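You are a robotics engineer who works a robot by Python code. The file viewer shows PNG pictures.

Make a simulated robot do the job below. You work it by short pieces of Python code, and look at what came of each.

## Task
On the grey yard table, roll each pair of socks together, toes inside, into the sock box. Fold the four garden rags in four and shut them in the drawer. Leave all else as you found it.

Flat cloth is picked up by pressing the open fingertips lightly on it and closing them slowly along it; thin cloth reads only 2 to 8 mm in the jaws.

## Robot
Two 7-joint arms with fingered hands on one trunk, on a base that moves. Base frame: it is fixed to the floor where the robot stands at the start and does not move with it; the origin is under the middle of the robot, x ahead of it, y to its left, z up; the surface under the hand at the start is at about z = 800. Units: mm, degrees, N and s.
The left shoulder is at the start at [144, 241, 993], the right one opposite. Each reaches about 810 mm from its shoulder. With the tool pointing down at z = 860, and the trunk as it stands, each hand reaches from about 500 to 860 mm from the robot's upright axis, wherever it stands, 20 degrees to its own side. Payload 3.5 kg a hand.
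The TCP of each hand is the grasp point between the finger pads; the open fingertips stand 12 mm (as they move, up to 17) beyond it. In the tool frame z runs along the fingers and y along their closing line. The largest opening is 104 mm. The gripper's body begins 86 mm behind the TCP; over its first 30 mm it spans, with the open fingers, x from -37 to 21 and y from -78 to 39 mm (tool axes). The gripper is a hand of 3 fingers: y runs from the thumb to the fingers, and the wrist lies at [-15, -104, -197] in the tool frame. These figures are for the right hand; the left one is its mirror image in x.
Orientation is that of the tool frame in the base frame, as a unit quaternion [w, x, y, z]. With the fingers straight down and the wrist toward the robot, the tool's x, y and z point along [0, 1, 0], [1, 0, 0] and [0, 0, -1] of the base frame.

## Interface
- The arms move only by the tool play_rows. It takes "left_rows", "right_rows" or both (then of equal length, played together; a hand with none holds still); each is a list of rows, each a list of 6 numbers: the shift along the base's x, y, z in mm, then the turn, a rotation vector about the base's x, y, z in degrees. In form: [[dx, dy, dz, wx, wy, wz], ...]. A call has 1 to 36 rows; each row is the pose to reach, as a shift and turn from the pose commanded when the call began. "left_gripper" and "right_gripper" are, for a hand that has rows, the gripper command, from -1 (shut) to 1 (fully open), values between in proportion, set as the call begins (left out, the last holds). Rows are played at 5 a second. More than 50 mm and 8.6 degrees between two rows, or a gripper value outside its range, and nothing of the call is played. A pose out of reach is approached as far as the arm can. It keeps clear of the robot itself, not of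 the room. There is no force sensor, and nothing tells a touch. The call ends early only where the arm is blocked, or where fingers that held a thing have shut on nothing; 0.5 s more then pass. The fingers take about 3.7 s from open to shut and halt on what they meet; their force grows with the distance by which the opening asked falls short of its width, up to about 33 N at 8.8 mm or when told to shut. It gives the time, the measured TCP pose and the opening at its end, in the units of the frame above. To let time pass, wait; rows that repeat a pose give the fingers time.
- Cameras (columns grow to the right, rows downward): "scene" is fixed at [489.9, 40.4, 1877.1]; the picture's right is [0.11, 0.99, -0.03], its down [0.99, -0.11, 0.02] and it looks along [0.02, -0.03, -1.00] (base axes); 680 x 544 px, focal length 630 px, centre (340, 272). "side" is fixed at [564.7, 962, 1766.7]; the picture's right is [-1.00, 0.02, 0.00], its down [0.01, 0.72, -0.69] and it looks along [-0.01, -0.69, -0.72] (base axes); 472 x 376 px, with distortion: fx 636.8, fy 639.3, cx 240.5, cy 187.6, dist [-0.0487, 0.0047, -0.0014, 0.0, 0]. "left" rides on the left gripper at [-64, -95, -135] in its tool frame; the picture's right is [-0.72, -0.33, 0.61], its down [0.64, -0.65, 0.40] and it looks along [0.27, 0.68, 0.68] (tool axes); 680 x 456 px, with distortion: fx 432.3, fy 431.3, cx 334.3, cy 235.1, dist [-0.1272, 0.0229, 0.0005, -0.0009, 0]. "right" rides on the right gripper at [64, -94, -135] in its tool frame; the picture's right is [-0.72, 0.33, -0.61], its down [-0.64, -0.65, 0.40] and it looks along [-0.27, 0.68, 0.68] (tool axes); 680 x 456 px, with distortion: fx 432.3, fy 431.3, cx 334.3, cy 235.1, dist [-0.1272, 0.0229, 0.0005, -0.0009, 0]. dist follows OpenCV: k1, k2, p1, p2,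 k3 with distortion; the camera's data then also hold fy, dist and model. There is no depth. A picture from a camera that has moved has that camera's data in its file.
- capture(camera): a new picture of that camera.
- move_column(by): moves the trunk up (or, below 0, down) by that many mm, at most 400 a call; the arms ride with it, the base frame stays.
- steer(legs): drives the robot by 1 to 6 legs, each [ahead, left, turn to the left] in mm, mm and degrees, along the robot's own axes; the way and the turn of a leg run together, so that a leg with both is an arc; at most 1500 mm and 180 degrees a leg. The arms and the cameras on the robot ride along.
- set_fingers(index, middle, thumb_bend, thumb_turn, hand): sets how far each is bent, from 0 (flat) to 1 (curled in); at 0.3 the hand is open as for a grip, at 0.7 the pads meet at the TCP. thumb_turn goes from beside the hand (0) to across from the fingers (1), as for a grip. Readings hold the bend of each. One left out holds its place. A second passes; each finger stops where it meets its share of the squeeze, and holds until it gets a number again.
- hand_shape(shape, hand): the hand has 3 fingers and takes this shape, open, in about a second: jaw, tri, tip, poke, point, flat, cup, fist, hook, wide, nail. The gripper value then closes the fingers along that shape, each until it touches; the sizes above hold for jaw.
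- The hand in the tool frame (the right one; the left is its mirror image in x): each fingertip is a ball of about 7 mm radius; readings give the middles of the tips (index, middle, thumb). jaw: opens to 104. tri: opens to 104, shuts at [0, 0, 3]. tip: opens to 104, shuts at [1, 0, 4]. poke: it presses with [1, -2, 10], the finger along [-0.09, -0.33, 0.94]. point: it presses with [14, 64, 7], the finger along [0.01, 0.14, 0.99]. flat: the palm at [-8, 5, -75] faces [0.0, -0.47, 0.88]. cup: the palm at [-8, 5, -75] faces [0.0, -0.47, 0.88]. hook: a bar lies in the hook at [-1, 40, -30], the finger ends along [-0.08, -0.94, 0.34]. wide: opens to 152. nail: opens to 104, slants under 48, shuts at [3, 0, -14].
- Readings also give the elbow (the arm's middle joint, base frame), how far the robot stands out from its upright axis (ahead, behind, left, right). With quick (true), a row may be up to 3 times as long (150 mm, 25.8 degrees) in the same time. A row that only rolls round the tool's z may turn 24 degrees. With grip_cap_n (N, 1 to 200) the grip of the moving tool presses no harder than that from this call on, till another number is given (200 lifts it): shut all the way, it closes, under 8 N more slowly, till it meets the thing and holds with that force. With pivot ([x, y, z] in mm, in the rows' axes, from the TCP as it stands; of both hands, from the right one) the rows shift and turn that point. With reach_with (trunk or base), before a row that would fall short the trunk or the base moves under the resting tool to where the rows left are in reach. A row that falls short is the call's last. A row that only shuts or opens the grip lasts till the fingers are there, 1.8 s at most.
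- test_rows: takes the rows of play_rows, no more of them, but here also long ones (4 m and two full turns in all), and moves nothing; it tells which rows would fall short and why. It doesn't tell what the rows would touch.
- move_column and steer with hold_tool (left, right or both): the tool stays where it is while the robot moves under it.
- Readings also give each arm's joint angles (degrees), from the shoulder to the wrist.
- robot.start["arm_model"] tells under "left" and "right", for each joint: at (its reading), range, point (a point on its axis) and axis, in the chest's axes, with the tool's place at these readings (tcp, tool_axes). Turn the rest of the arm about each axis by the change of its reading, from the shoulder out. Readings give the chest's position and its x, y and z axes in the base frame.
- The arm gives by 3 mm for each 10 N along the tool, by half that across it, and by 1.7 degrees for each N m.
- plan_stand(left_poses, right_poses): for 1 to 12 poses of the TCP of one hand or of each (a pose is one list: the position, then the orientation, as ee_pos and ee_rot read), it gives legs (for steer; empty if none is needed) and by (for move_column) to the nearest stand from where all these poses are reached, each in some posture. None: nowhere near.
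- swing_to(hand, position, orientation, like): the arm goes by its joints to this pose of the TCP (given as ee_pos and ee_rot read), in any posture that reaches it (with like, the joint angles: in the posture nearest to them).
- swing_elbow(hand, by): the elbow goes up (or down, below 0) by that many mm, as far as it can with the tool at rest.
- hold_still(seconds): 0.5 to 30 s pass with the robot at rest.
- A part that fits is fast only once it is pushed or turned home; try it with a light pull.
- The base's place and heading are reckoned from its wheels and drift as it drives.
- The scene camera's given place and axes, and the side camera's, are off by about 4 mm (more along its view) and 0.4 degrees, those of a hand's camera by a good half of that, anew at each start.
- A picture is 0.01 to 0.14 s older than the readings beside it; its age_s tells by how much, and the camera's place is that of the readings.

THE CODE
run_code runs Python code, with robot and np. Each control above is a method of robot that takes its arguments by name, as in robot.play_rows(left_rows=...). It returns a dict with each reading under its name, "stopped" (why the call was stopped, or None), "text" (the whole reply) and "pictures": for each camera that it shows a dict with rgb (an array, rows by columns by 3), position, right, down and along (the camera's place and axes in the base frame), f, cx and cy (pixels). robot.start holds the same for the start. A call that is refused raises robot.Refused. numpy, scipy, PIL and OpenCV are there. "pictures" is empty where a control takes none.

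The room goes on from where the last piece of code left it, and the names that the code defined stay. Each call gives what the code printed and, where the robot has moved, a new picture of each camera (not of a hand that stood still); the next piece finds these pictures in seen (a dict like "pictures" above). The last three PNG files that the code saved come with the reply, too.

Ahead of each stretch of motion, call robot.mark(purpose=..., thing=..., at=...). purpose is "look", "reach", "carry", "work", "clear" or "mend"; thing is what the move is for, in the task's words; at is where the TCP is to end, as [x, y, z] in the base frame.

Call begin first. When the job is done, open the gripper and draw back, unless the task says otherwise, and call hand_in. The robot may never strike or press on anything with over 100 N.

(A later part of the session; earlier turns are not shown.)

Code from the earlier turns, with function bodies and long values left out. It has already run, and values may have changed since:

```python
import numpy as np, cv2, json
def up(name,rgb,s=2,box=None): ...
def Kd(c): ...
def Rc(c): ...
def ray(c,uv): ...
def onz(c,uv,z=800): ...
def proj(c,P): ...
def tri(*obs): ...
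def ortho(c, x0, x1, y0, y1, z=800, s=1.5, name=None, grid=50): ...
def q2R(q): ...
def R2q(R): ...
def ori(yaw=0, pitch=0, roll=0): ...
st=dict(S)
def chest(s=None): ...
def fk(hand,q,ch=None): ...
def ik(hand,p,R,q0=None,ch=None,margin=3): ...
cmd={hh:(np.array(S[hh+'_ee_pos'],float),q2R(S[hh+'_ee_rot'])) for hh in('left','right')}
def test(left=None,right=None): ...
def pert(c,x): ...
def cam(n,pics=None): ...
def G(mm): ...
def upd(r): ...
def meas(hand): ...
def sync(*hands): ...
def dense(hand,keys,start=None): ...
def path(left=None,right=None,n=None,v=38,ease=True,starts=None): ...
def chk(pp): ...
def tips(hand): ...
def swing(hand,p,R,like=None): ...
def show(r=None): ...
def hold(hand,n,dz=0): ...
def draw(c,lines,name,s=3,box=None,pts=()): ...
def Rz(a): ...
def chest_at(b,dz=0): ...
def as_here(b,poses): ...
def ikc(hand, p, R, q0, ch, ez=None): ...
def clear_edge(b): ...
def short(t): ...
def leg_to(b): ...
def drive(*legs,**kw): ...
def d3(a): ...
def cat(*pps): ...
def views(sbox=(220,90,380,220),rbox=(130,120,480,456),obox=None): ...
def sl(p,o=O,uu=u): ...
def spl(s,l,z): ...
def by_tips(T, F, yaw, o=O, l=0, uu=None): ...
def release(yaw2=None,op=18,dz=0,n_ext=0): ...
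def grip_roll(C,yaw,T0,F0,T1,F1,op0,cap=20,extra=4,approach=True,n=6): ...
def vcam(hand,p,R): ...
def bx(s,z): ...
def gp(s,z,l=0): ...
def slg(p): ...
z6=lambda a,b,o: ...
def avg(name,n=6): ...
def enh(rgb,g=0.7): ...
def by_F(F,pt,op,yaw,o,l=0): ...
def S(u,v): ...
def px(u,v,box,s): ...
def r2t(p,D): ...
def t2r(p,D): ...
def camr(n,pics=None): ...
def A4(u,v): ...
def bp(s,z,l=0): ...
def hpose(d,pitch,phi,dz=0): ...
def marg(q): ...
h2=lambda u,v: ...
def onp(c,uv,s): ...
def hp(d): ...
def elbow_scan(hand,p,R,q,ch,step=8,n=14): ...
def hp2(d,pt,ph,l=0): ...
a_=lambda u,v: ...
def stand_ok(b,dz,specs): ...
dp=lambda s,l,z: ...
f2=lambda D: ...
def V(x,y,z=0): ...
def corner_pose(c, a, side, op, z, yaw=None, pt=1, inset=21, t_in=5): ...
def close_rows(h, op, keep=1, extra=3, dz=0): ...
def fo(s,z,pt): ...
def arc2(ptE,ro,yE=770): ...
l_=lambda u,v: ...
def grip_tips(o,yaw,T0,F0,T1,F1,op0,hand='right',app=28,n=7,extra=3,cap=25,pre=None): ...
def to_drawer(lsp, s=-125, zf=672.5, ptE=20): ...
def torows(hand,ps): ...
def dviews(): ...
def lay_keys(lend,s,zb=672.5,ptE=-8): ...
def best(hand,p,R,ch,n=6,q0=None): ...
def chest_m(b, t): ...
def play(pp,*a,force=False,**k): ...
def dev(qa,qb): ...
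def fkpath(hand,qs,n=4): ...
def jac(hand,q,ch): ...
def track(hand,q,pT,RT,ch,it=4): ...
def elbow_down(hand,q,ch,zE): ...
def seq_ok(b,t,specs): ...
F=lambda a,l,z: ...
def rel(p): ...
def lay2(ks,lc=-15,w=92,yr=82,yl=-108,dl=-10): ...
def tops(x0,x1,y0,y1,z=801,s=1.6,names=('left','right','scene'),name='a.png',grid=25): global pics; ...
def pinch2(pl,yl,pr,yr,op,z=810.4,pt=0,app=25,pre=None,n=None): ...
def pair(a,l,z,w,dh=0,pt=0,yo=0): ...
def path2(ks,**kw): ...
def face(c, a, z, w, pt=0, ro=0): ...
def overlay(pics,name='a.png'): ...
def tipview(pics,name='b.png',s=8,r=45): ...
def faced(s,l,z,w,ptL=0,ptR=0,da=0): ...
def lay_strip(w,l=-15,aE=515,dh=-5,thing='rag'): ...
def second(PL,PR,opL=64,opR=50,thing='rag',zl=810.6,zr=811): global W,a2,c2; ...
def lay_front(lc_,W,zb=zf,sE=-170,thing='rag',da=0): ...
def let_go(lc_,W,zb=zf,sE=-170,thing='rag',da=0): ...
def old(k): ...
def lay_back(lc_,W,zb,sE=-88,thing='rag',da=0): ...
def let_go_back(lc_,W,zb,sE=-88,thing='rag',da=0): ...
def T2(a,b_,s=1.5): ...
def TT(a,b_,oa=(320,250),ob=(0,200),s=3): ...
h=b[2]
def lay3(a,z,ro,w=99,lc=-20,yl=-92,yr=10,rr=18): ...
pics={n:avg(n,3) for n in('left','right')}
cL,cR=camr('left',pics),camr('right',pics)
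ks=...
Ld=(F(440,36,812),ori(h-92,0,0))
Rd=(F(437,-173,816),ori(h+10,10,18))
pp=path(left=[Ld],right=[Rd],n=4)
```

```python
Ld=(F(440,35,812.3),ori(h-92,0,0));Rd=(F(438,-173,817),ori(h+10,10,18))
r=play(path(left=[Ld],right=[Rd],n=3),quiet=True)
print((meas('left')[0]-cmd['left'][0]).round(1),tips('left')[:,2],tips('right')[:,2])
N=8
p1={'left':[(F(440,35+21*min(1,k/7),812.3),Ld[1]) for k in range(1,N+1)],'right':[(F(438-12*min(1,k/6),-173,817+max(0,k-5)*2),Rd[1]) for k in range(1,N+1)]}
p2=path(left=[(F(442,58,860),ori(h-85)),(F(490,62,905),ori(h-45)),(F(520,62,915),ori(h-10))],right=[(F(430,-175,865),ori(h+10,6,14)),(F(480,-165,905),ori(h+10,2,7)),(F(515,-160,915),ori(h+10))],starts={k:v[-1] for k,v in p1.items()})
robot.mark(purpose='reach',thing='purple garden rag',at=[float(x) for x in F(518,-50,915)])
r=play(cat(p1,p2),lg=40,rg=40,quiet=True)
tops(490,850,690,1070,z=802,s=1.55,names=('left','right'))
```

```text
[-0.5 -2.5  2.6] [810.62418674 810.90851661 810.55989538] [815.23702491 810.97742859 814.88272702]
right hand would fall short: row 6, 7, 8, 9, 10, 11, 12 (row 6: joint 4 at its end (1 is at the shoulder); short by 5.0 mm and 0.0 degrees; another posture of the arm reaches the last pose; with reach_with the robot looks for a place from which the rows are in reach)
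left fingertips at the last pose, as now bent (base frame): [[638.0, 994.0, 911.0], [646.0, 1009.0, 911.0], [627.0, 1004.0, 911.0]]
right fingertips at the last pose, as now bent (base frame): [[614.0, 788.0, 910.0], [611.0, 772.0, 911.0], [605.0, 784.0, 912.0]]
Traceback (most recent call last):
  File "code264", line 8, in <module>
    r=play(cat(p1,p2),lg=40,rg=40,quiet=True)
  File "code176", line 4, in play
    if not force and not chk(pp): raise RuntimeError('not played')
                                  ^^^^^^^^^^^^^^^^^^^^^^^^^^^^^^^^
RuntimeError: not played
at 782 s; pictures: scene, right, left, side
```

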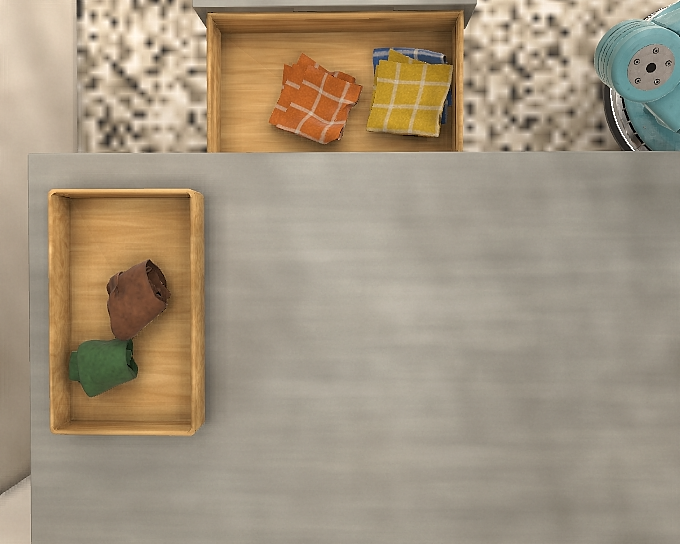

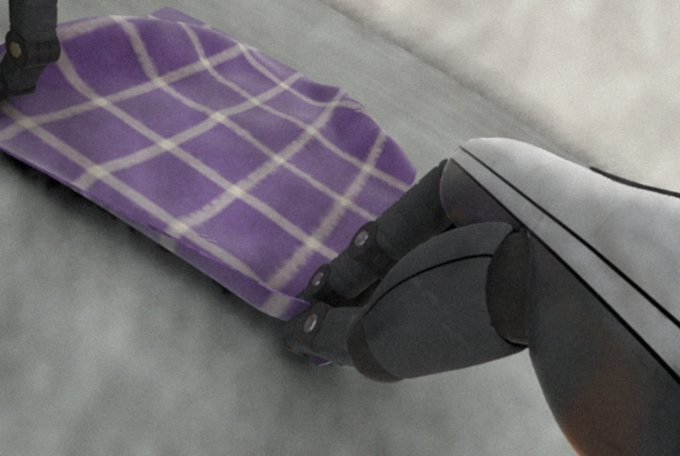

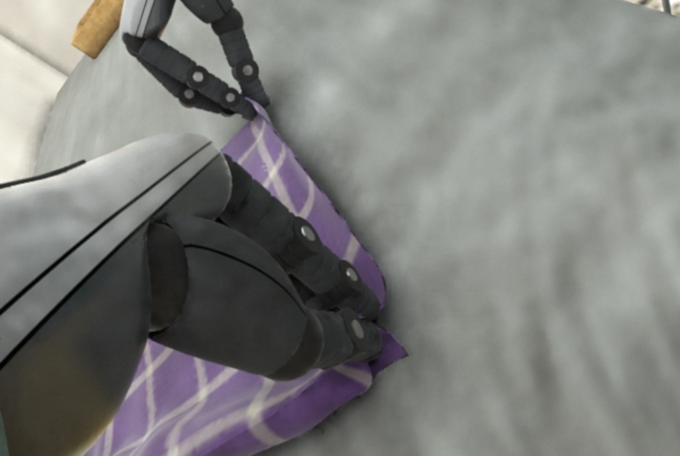

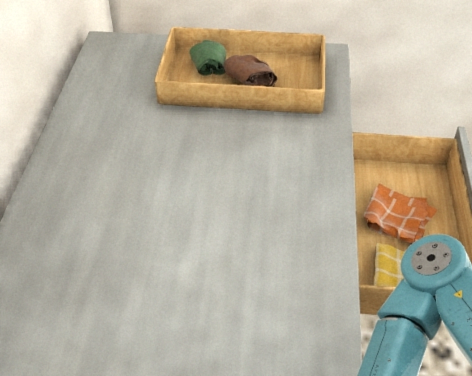

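```python
N=8
p1={'left':[(F(440,35+21*min(1,k/7),812.3),Ld[1]) for k in range(1,N+1)],'right':[(F(438-10*min(1,k/6),-173,817+max(0,k-5)*2),ori(h+10,10-9*k/N,18-3*k/N)) for k in range(1,N+1)]}
p2=path(left=[(F(442,58,860),ori(h-85)),(F(490,62,905),ori(h-45)),(F(520,62,915),ori(h-10))],right=[(F(434,-175,865),ori(h+10,0,12)),(F(480,-165,905),ori(h+10,0,6)),(F(515,-160,915),ori(h+10))],starts={k:v[-1] for k,v in p1.items()})
r=play(cat(p1,p2),lg=40,rg=40,quiet=True)
tops(490,850,690,1070,z=802,s=1.55,names=('left','right'))
```

```text
at 787 s; pictures: scene, right, left, side, a.png
```

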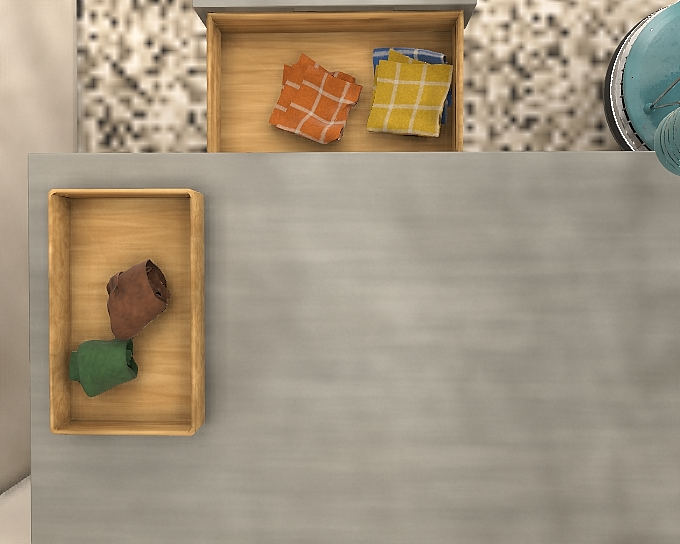

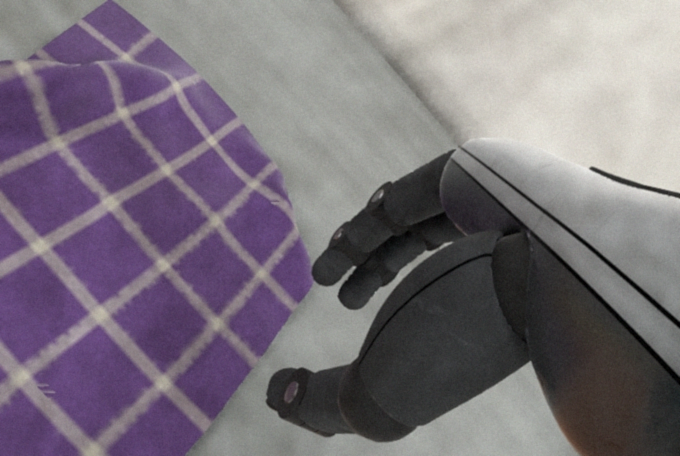

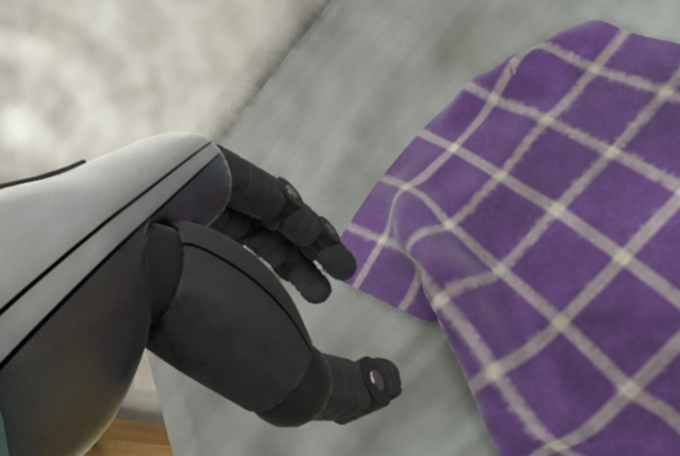

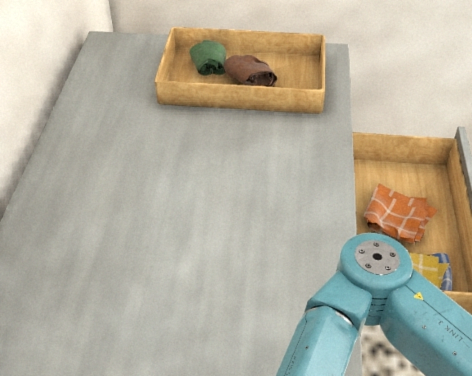

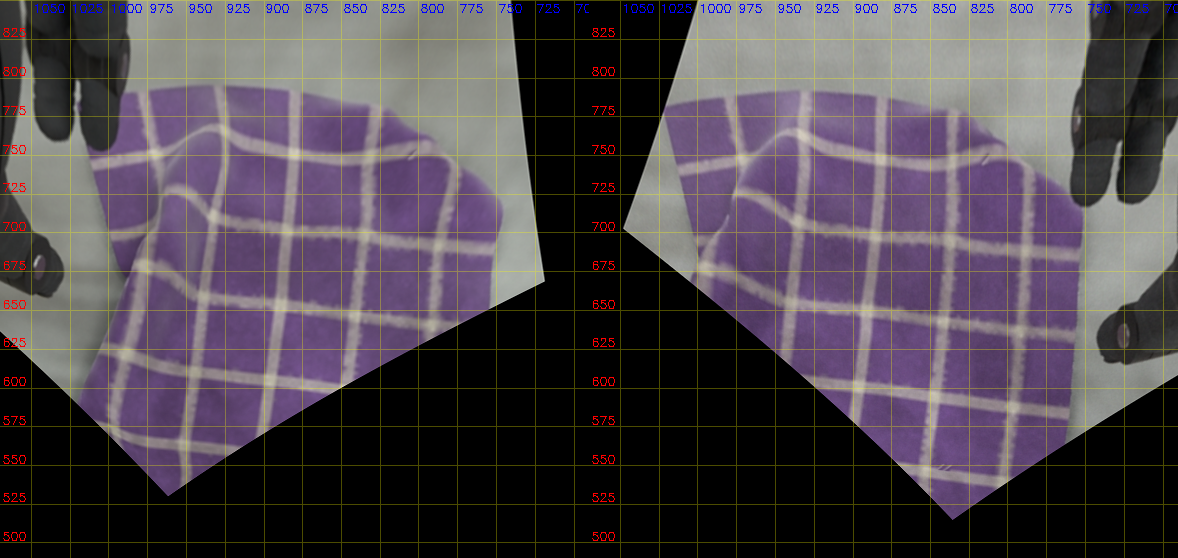

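```python
cL,cR=camr('left',pics),camr('right',pics)
for nm,a,b_ in[('mid x s1',(441,300),(22,69)),('mid x s2',(499,269),(57,145)),('mid x s3',(557,210),(109,202)),('mid x s4',(614,151),(163,266)),('4 x s2',(450,225),(124,114)),('2 x s2',(559,324),(-1,-1))][:5]:
    print(nm,tri((cL,a),(cR,b_)))
up('a.png',enh(pics['left']['rgb']),3.2,(320,150,640,456))
print(onz(cL,(494,372),806),onz(cL,(470,385),803),onz(cL,(436,320),801),onz(cR,(210,432),801),onz(cR,(164,383),801))
```

```text
mid x s1 (array([658. , 975.5, 831.7]), [1.8, 1.8])
mid x s2 (array([656.9, 939.3, 801. ]), [2.4, 2.4])
mid x s3 (array([649. , 890.7, 805.8]), [1.5, 1.5])
mid x s4 (array([643.8, 840.7, 801.8]), [1.6, 1.6])
4 x s2 (array([706.3, 932.9, 804.4]), [0.9, 0.9])
[619.74435979 988.70334768 806.        ] [ 626.76725244 1003.90070566  803.        ] [672.12812774 988.90838655 801.        ] [582.15925452 757.5165017  801.        ] [587.95546423 795.70113674 801.        ]
at 787 s; pictures: a.png
```

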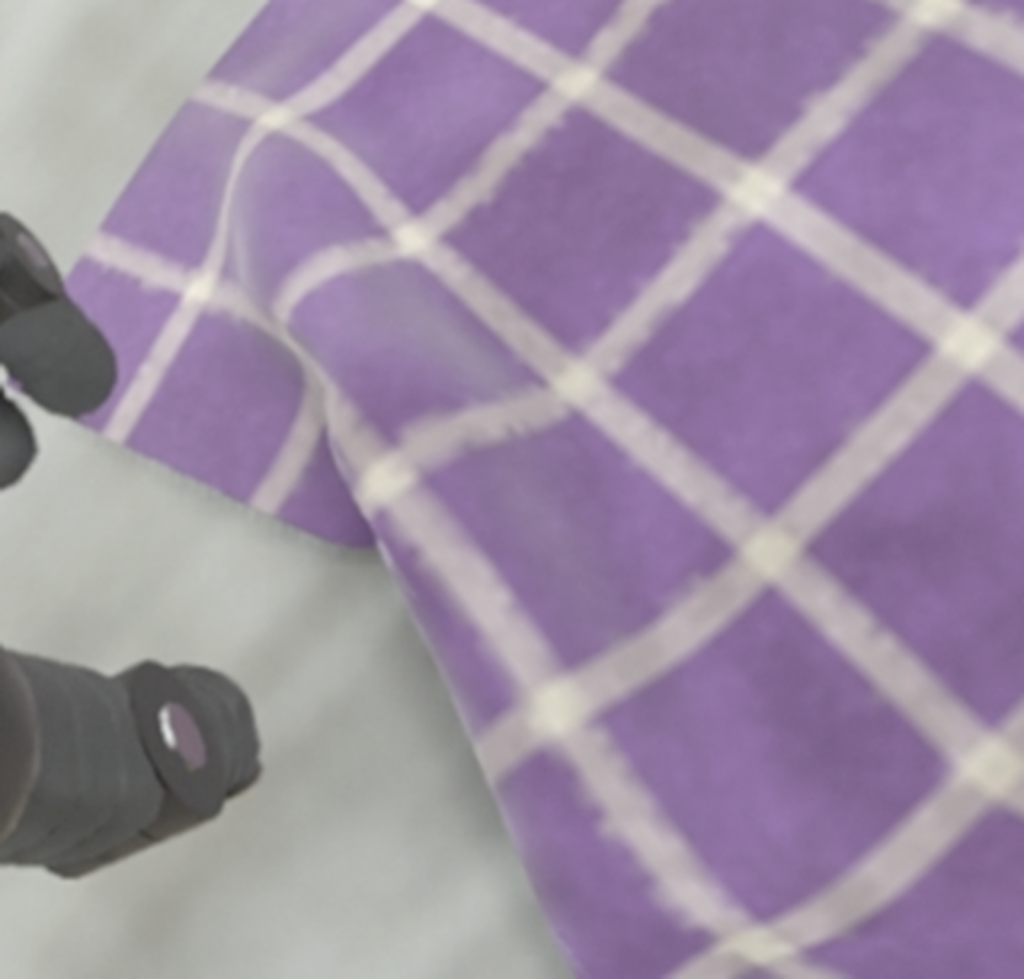

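```python
yw=-4
def th(x,y,z): return by_tips((0,z),(53.8,z+11),yw,o=V(x,y,0))
PRr=V(635,774)
L=[th(690,992,870),th(698,990,830),th(698,990,807.3)]
R=[(V(628,777,872),ori(-2)),(V(635,774,835),ori(-7)),(V(635,774,810.4),ori(-7))]
robot.mark(purpose='work',thing='purple garden rag',at=[float(x) for x in th(693,1018,807.3)[0]])
r=play(path(left=L,right=R,v=26),quiet=True)
for k in('left','right'): print(k,(meas(k)[0]-cmd[k][0]).round(1),tips(k).round(1).tolist())
p1=path(left=[th(693,1019,807.3)],n=5)
p2=path(left=[th(690,1020,835),(V(680,1012,868),ori(-7,3))],starts={'left':p1['left'][-1]},v=24)
r=play(cat(p1,p2),quiet=True)
tops(520,820,860,1100,z=802,s=2.2,names=('left','right'))
```

```text
left [ 0.1 -0.5  1.4] [[750.5, 979.5, 818.9], [752.1, 996.6, 818.8], [697.6, 989.3, 808.6]]
right [ 0.2 -0.2  2.5] [[663.2, 777.0, 809.2], [660.2, 758.9, 809.6], [606.8, 777.6, 810.1]]
at 792 s; pictures: scene, right, left, side, a.png
```

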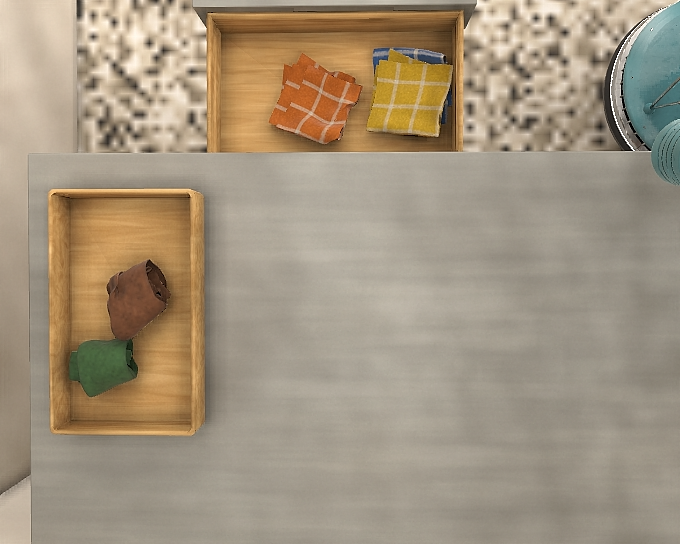

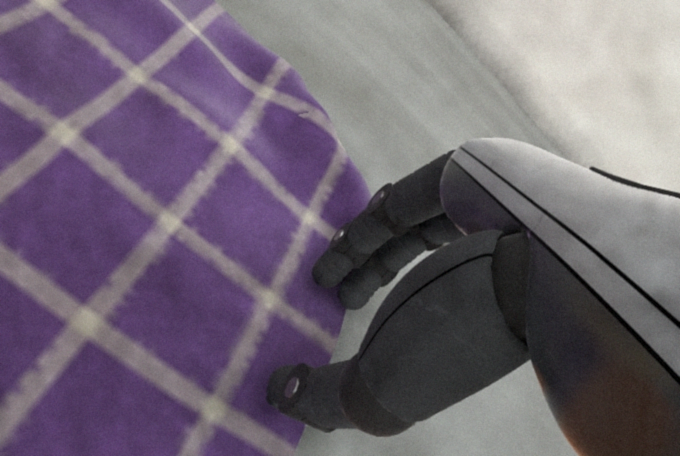

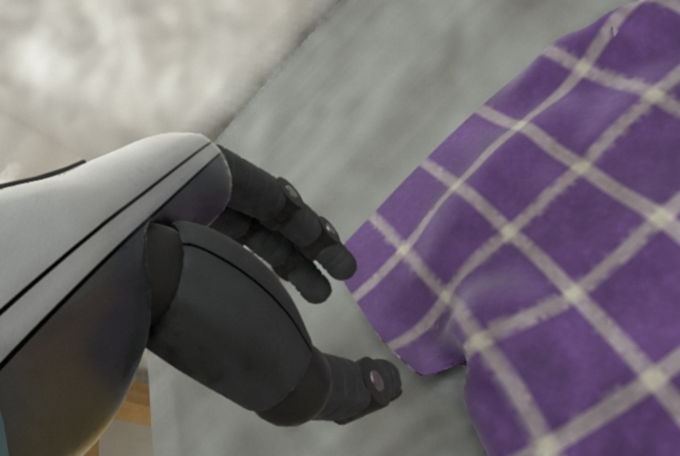

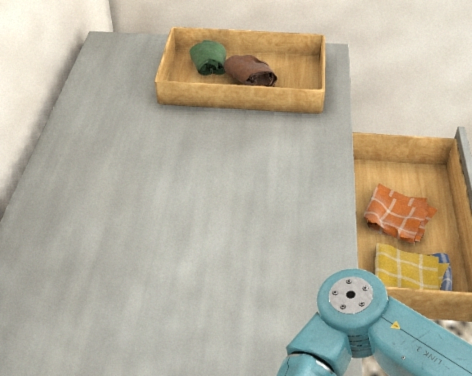

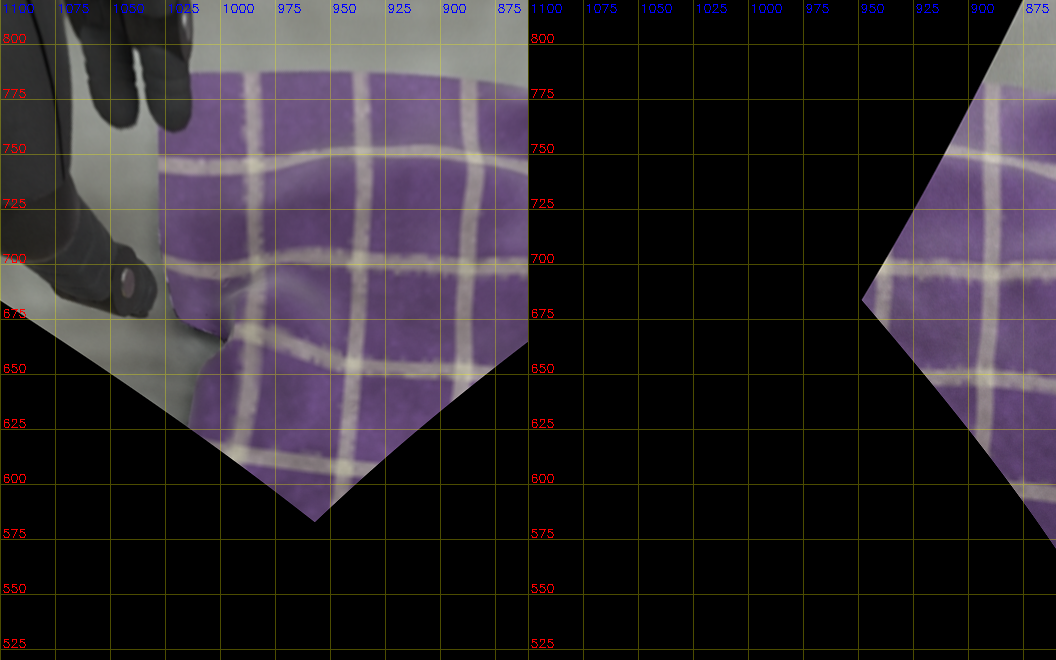

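```python
PLl=V(657.5,979)
robot.mark(purpose='reach',thing='purple garden rag',at=[657.5,979,810.4])
r=play(path(left=[(V(661,982,842),ori(-7)),(V(657.5,979,810.4),ori(-7))],v=24),quiet=True)
print((meas('left')[0]-cmd['left'][0]).round(1),tips('left').round(1).tolist())
im=robot.capture(camera='left')['pictures']['left'];up('a.png',enh(im['rgb']),3,(260,180,600,456))
r=play({'left':hold('left',11),'right':hold('right',11)},lg=0,rg=0,grip_cap_n=25,quiet=True)
for k in('left','right'): print(k,st[k+'_opening'],np.round(st[k+'_fingertips'],1).tolist())
```

```text
[ 0.2 -0.9  1.8] [[683.3, 968.7, 808.1], [685.0, 985.5, 808.1], [628.9, 981.8, 808.6]]
left 0.0 [[-6.1, 4.0, 4.9], [10.2, 2.2, 5.3], [0.8, -8.9, 4.2]]
right 1.4 [[8.3, 6.5, 4.3], [-9.4, 4.5, 2.1], [0.4, -2.7, 1.4]]
at 798 s; pictures: scene, right, left, side, a.png
```

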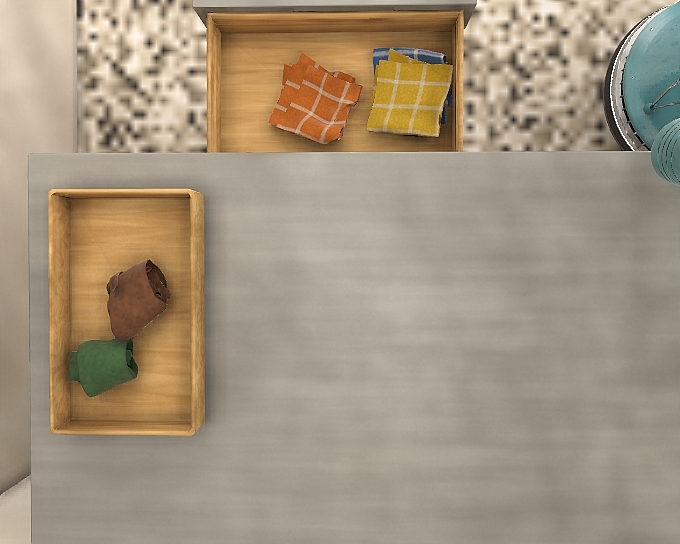

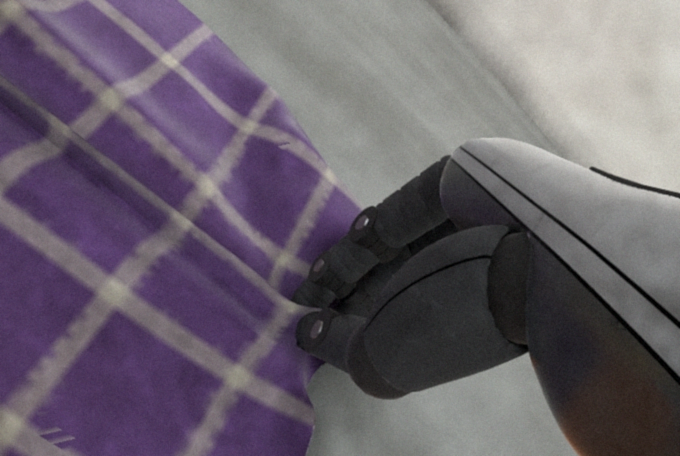

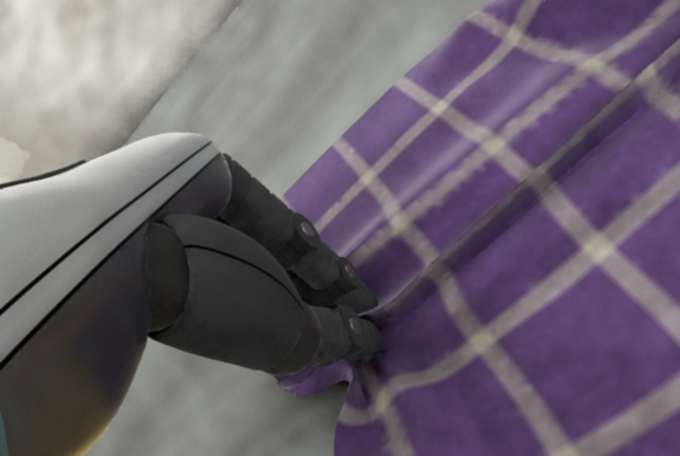

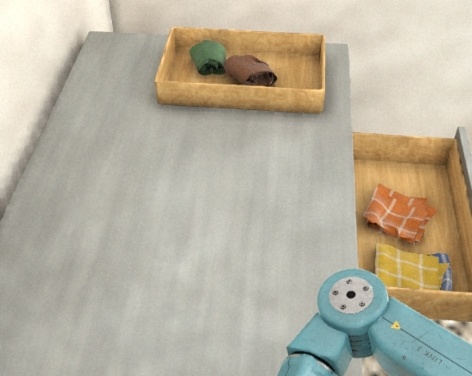

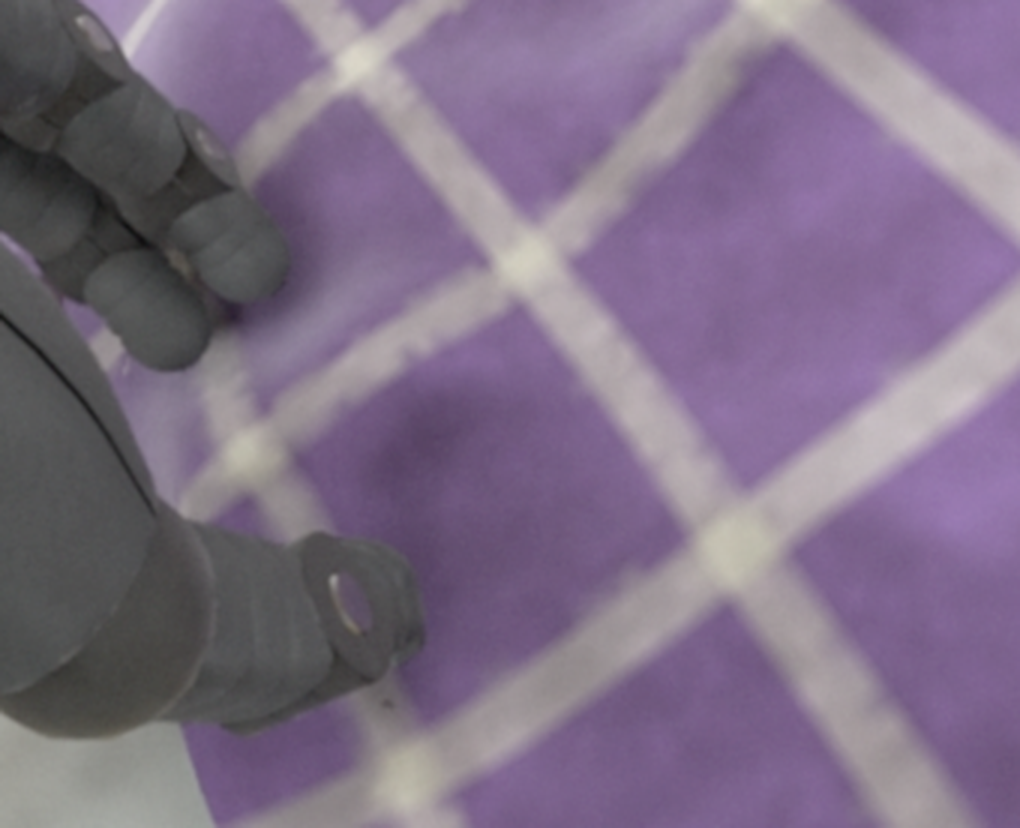

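```python
w=float(np.linalg.norm(PLl-PRr));c=(PLl+PRr)/2;ca=rel(c);print(w,ca,np.degrees(np.arctan2(*(PLl-PRr)[1::-1]))-90-h)
robot.mark(purpose='work',thing='purple garden rag',at=[float(x) for x in F(675,-20,970)])
r=play(path2([pair(ca[0]+6,ca[1]+1,860,w+1,-1,0,0)],n=4),quiet=True)
for k in('left','right'): print(k,st[k+'_opening'],np.round(st[k+'_fingertips'],1).tolist())
```

```text
206.23105973640344 [541. -61.   0.] -0.6634906143345294
left 0.0 [[-5.8, 3.3, 3.6], [10.2, 2.2, 5.3], [-0.2, -7.8, 4.0]]
right 1.1 [[8.3, 6.5, 4.3], [-9.4, 4.5, 2.1], [0.4, -2.7, 1.4]]
at 800 s; pictures: scene, right, left, side
```

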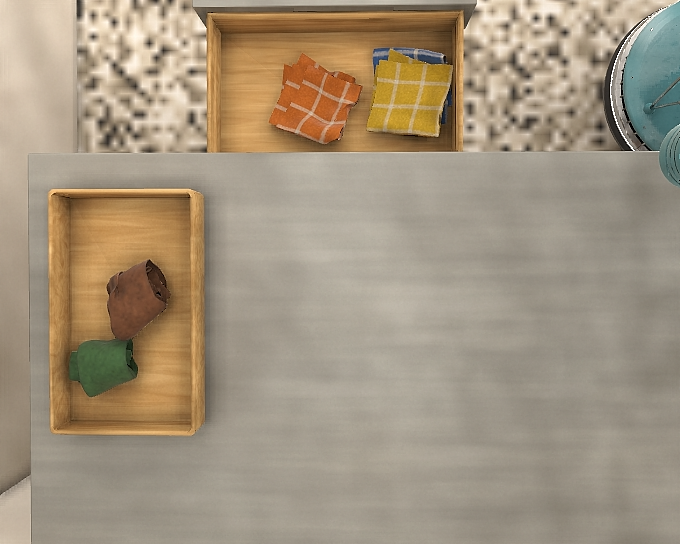

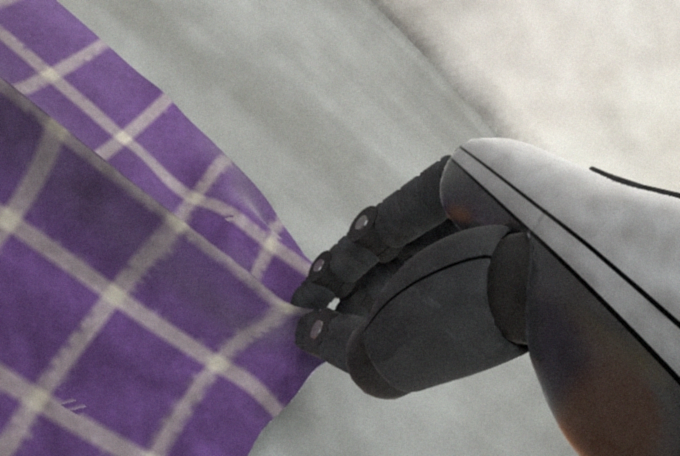

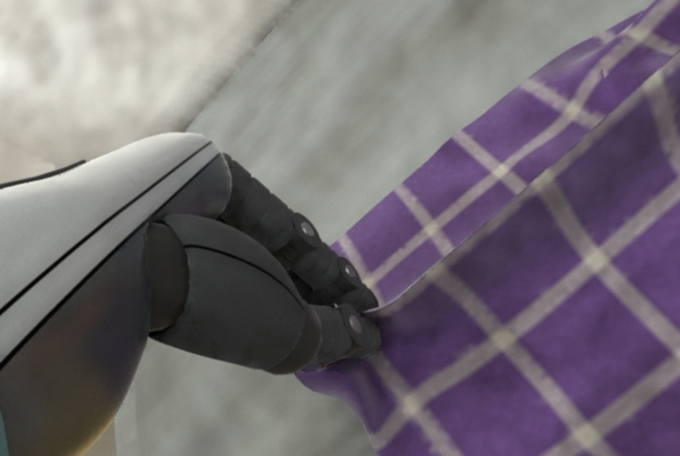

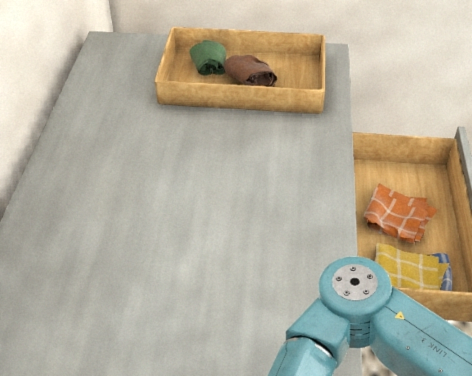

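```python
r=play(path2([pair(585,-48,935,w+2,-1.5,2,2),pair(680,-25,975,w+3,-3,4,3)],v=22),quiet=True)
for k in('left','right'): print(k,st[k+'_opening'],np.round(st[k+'_fingertips'],1).tolist())
```

```text
left 0.0 [[-5.8, 3.3, 3.6], [10.2, 2.2, 5.3], [-0.2, -7.8, 4.0]]
right 1.1 [[8.3, 6.5, 4.3], [-9.4, 4.5, 2.1], [0.4, -2.7, 1.4]]
at 808 s; pictures: scene, right, left, side
```

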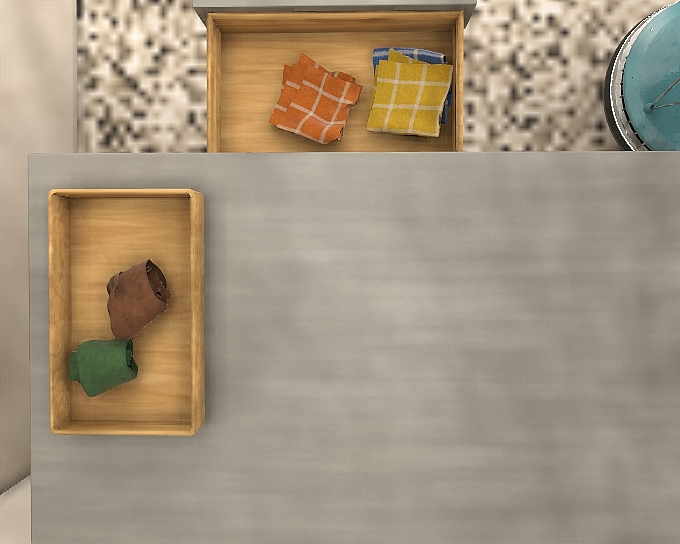

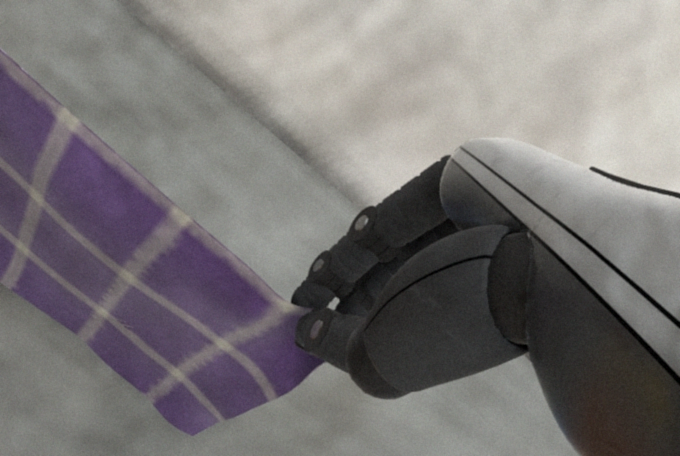

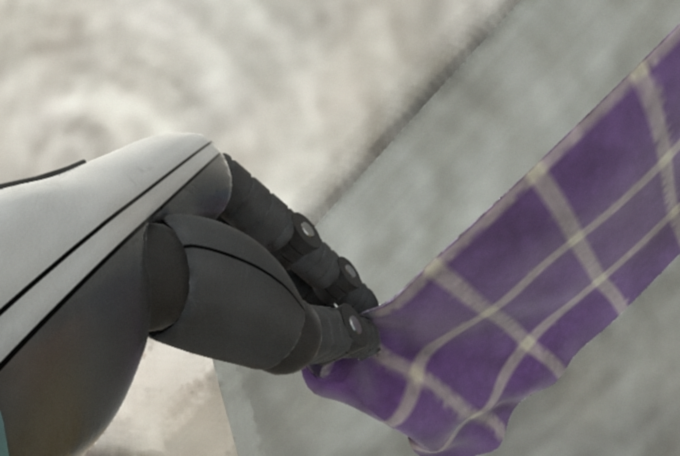

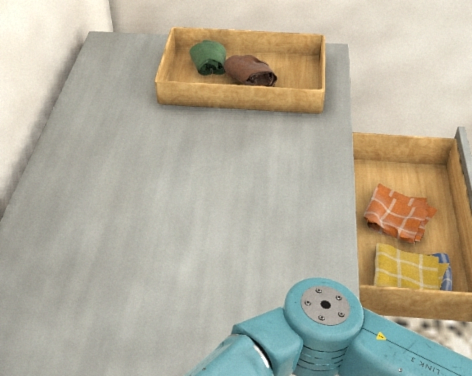

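```python
pics={n:avg(n,3) for n in('left','right')}
cL,cR=camr('left',pics),camr('right',pics)
up('a.png',enh(pics['left']['rgb']),3,(280,180,680,456))
for uv in[(680,246),(628,305),(566,372),(516,405),(505,435),(492,453),(415,452),(410,438)]:
    print(uv,[np.round(rel(onz(cL,uv,z))[:2]).tolist() for z in(845,860,885)])
for uv in[(5,285),(82,340),(148,397),(192,434),(225,422)]:
    print(uv,[np.round(rel(onz(cR,uv,z))[:2]).tolist() for z in(845,860,885)])
print(rel(cmd['left'][0]),rel(cmd['right'][0]))
```

```text
(680, 246) [[667.0, -60.0], [662.0, -55.0], [653.0, -47.0]]
(628, 305) [[664.0, -17.0], [658.0, -14.0], [650.0, -10.0]]
(566, 372) [[659.0, 33.0], [654.0, 33.0], [646.0, 32.0]]
(516, 405) [[663.0, 67.0], [658.0, 65.0], [649.0, 61.0]]
(505, 435) [[654.0, 83.0], [649.0, 79.0], [642.0, 74.0]]
(492, 453) [[651.0, 95.0], [646.0, 91.0], [639.0, 84.0]]
(415, 452) [[680.0, 136.0], [674.0, 130.0], [664.0, 119.0]]
(410, 438) [[689.0, 135.0], [682.0, 128.0], [671.0, 118.0]]
(5, 285) [[659.0, -13.0], [653.0, -16.0], [645.0, -21.0]]
(82, 340) [[659.0, -63.0], [654.0, -64.0], [646.0, -64.0]]
(148, 397) [[654.0, -112.0], [649.0, -110.0], [641.0, -105.0]]
(192, 434) [[650.0, -146.0], [646.0, -141.0], [638.0, -134.0]]
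(225, 422) [[667.0, -161.0], [662.0, -156.0], [652.0, -146.0]]
[685.  79. 975.] [ 675. -129.  975.]
at 808 s; pictures: a.png
```

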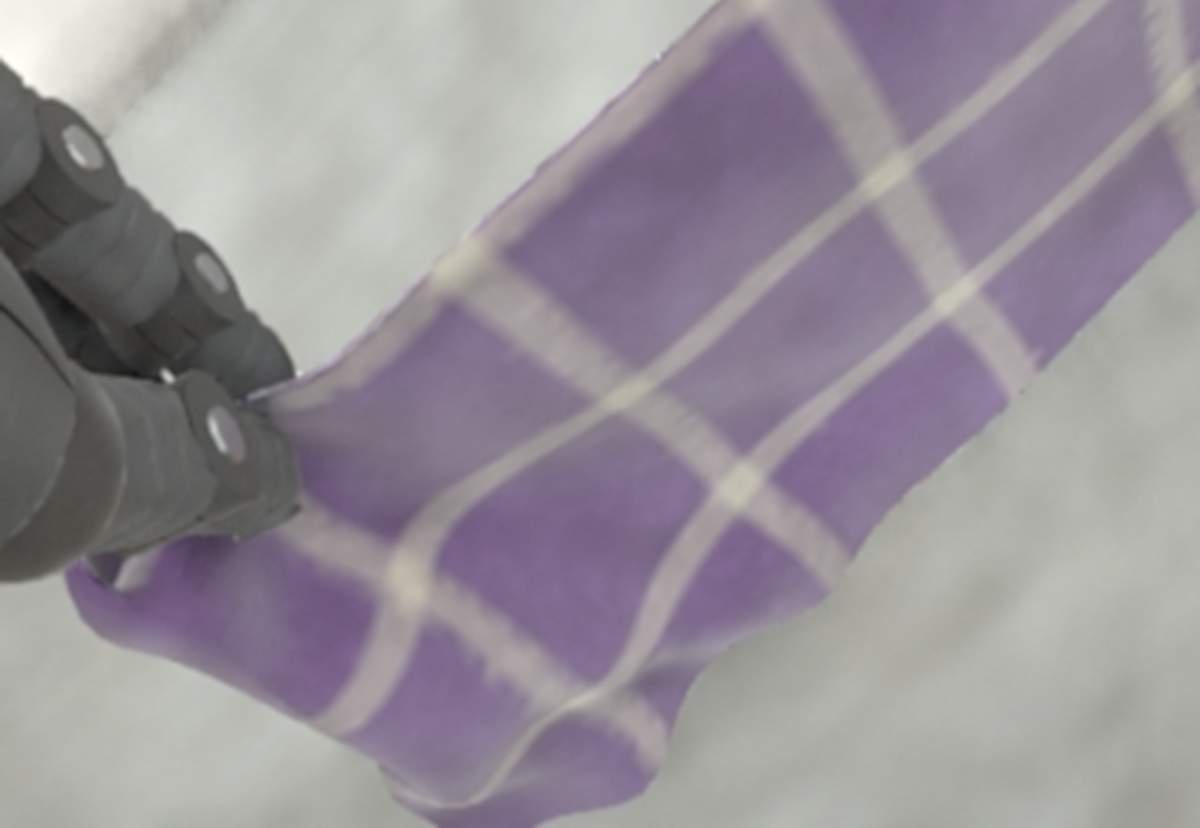

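```python
robot.mark(purpose='work',thing='purple garden rag',at=[float(x) for x in F(515,-29,824)])
r=lay_strip(w+3,l=-29,thing='purple garden rag')
tops(550,810,720,1080,z=804,s=1.65,names=('left','right'))
```

```text
t=814.6 stop=None base=[113.5, 990.4, -5.6] chest=[197.0, 981.3, 1100.4]
 left p=[ 654.2 1003.7  895.1] err=[-0.2  0.   0.1] aerr=0.3 open=57.1 q=[105, 36, -93, 96, 104, -53, -22] elb=[513.0, 1349.0, 1102.0]
 right p=[686.3 794.1 900.3] err=[-0.8 -0.4  0.3] aerr=0.3 open=47.9 q=[99, 42, -83, 88, 102, -59, -25] elb=[418.0, 538.0, 1080.0]
at 815 s; pictures: scene, right, left, side, a.png
```

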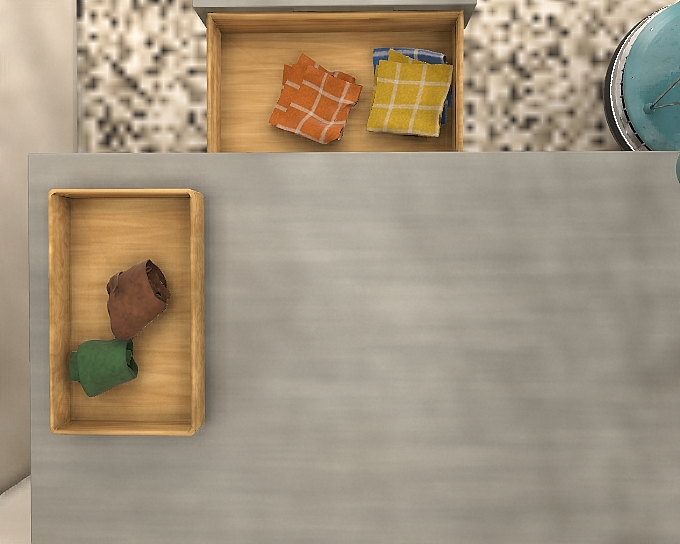

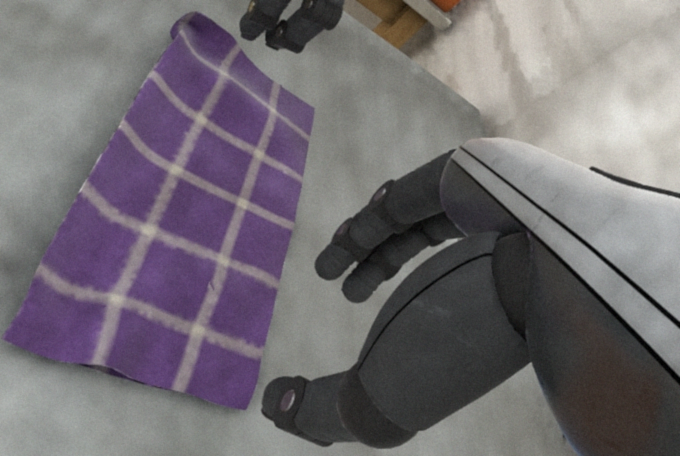

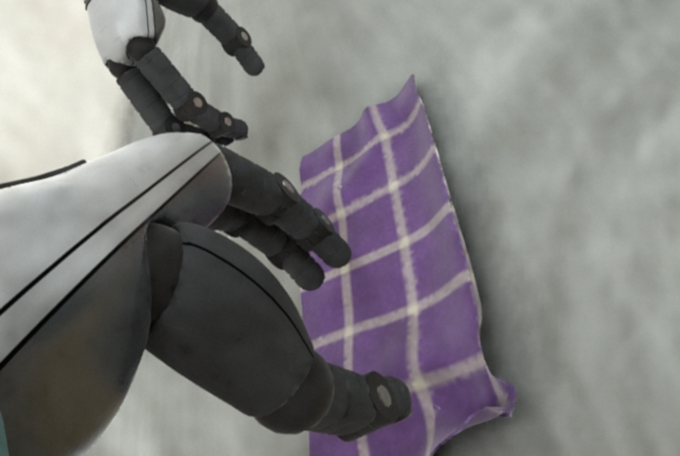

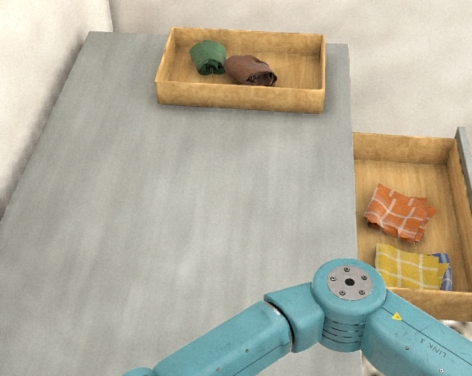

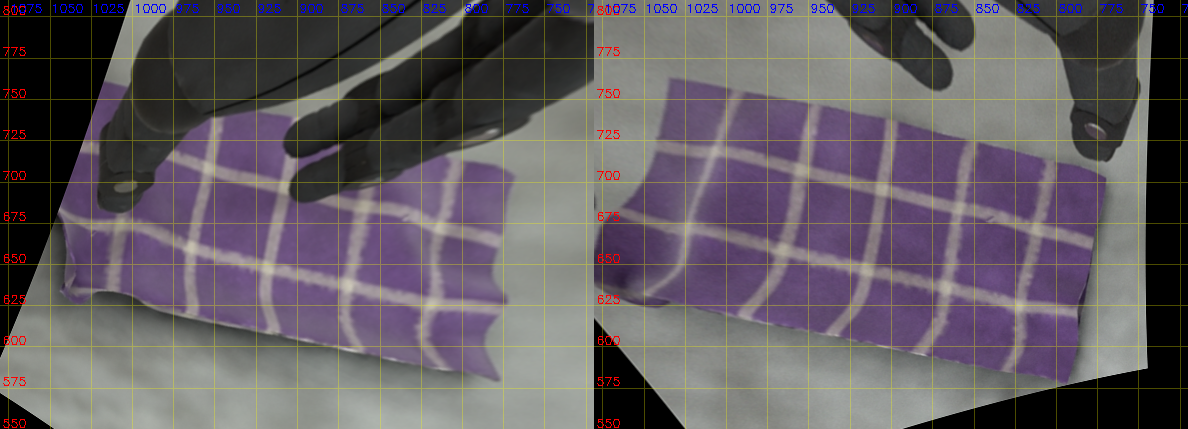

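```python
cL,cR=camr('left',pics),camr('right',pics)
for nm,a,b_ in[('fold mid',(450,206),(123,125)),('mid x1',(405,242),(175,171)),('mid x2',(347,266),(243,203)),('s2 x1',(412,309),(203,119)),('s4 x1',(394,186),(149,230)),('s1 x1',(419,383),(226,70)),('fold R',(414,74),(4,339))]:
    print(nm,tri((cL,a),(cR,b_)))
print(onz(cR,(293,226),805),onz(cR,(314,109),805),onz(cR,(246,409),805))
up('a.png',enh(pics['left']['rgb']),4,(380,300,560,456));up('b.png',enh(pics['right']['rgb']),4,(130,0,340,160))
```

```text
fold mid (array([607.6, 924.5, 816.8]), [0.0, 0.0])
mid x1 (array([647.7, 916.1, 800.7]), [0.4, 0.4])
mid x2 (array([695.6, 906.2, 803. ]), [0.9, 0.9])
s2 x1 (array([660. , 965. , 805.4]), [0.0, 0.0])
s4 x1 (array([637.3, 868.2, 801.5]), [0.3, 0.3])
s1 x1 (array([ 668.4, 1011.8,  816.9]), [0.3, 0.3])
fold R (array([578.7, 791.6, 813. ]), [0.2, 0.2])
[736.77997023 899.07150732 805.        ] [ 761.94014514 1031.41565173  805.        ] [702.24456697 770.06696335 805.        ]
at 815 s; pictures: a.png, b.png
```

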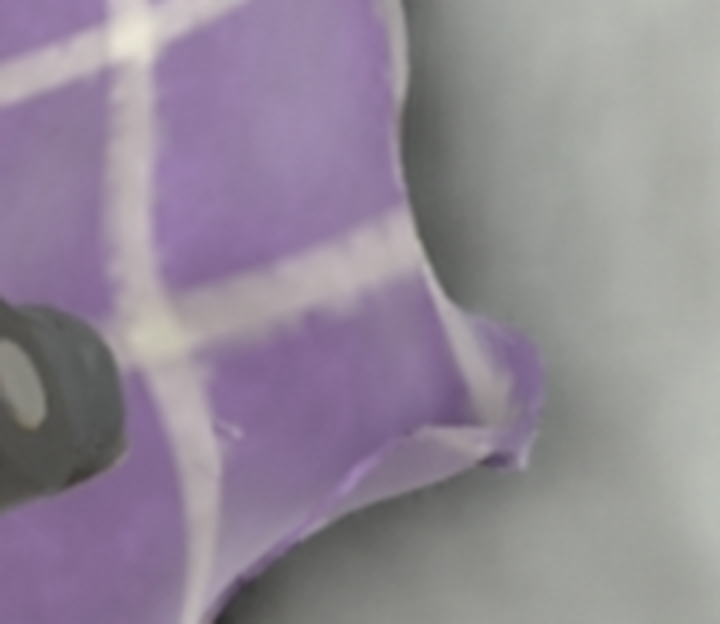

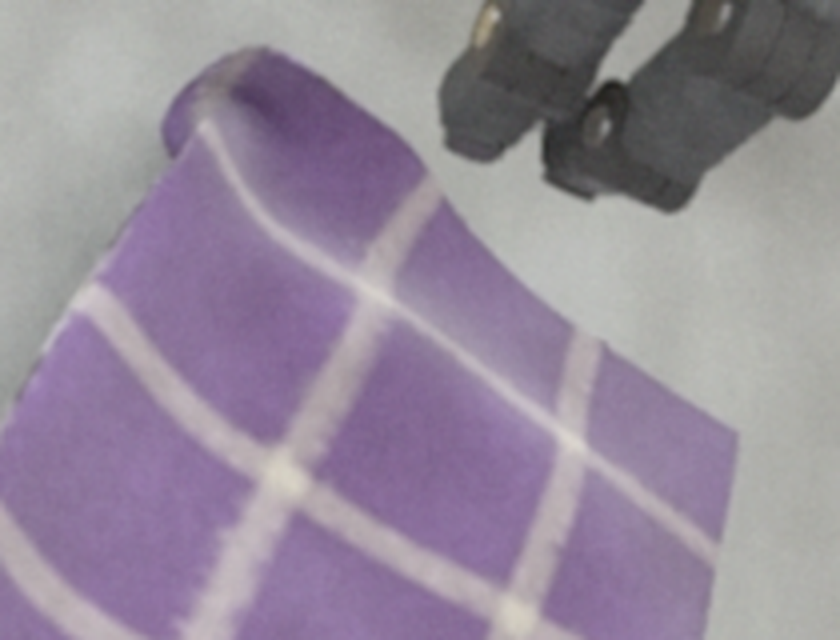

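```python
second((633.5,919.2),(712,903.6),thing='purple garden rag')
```

```text
left [ 0.1 -1.1  2.2] [808.3 808.5 809.5] 65.5
right [-0.6  0.   2.7] [810.  810.2 810.8] 50.1
left 0.0 [[-6.6, 3.6, 3.9], [8.3, 4.0, 3.9], [0.5, -11.8, 3.3]]
right 0.0 [[6.0, 0.8, 3.7], [-10.8, 3.9, 3.2], [-3.4, -13.3, 2.7]]
at 823 s; pictures: scene, right, left, side
```

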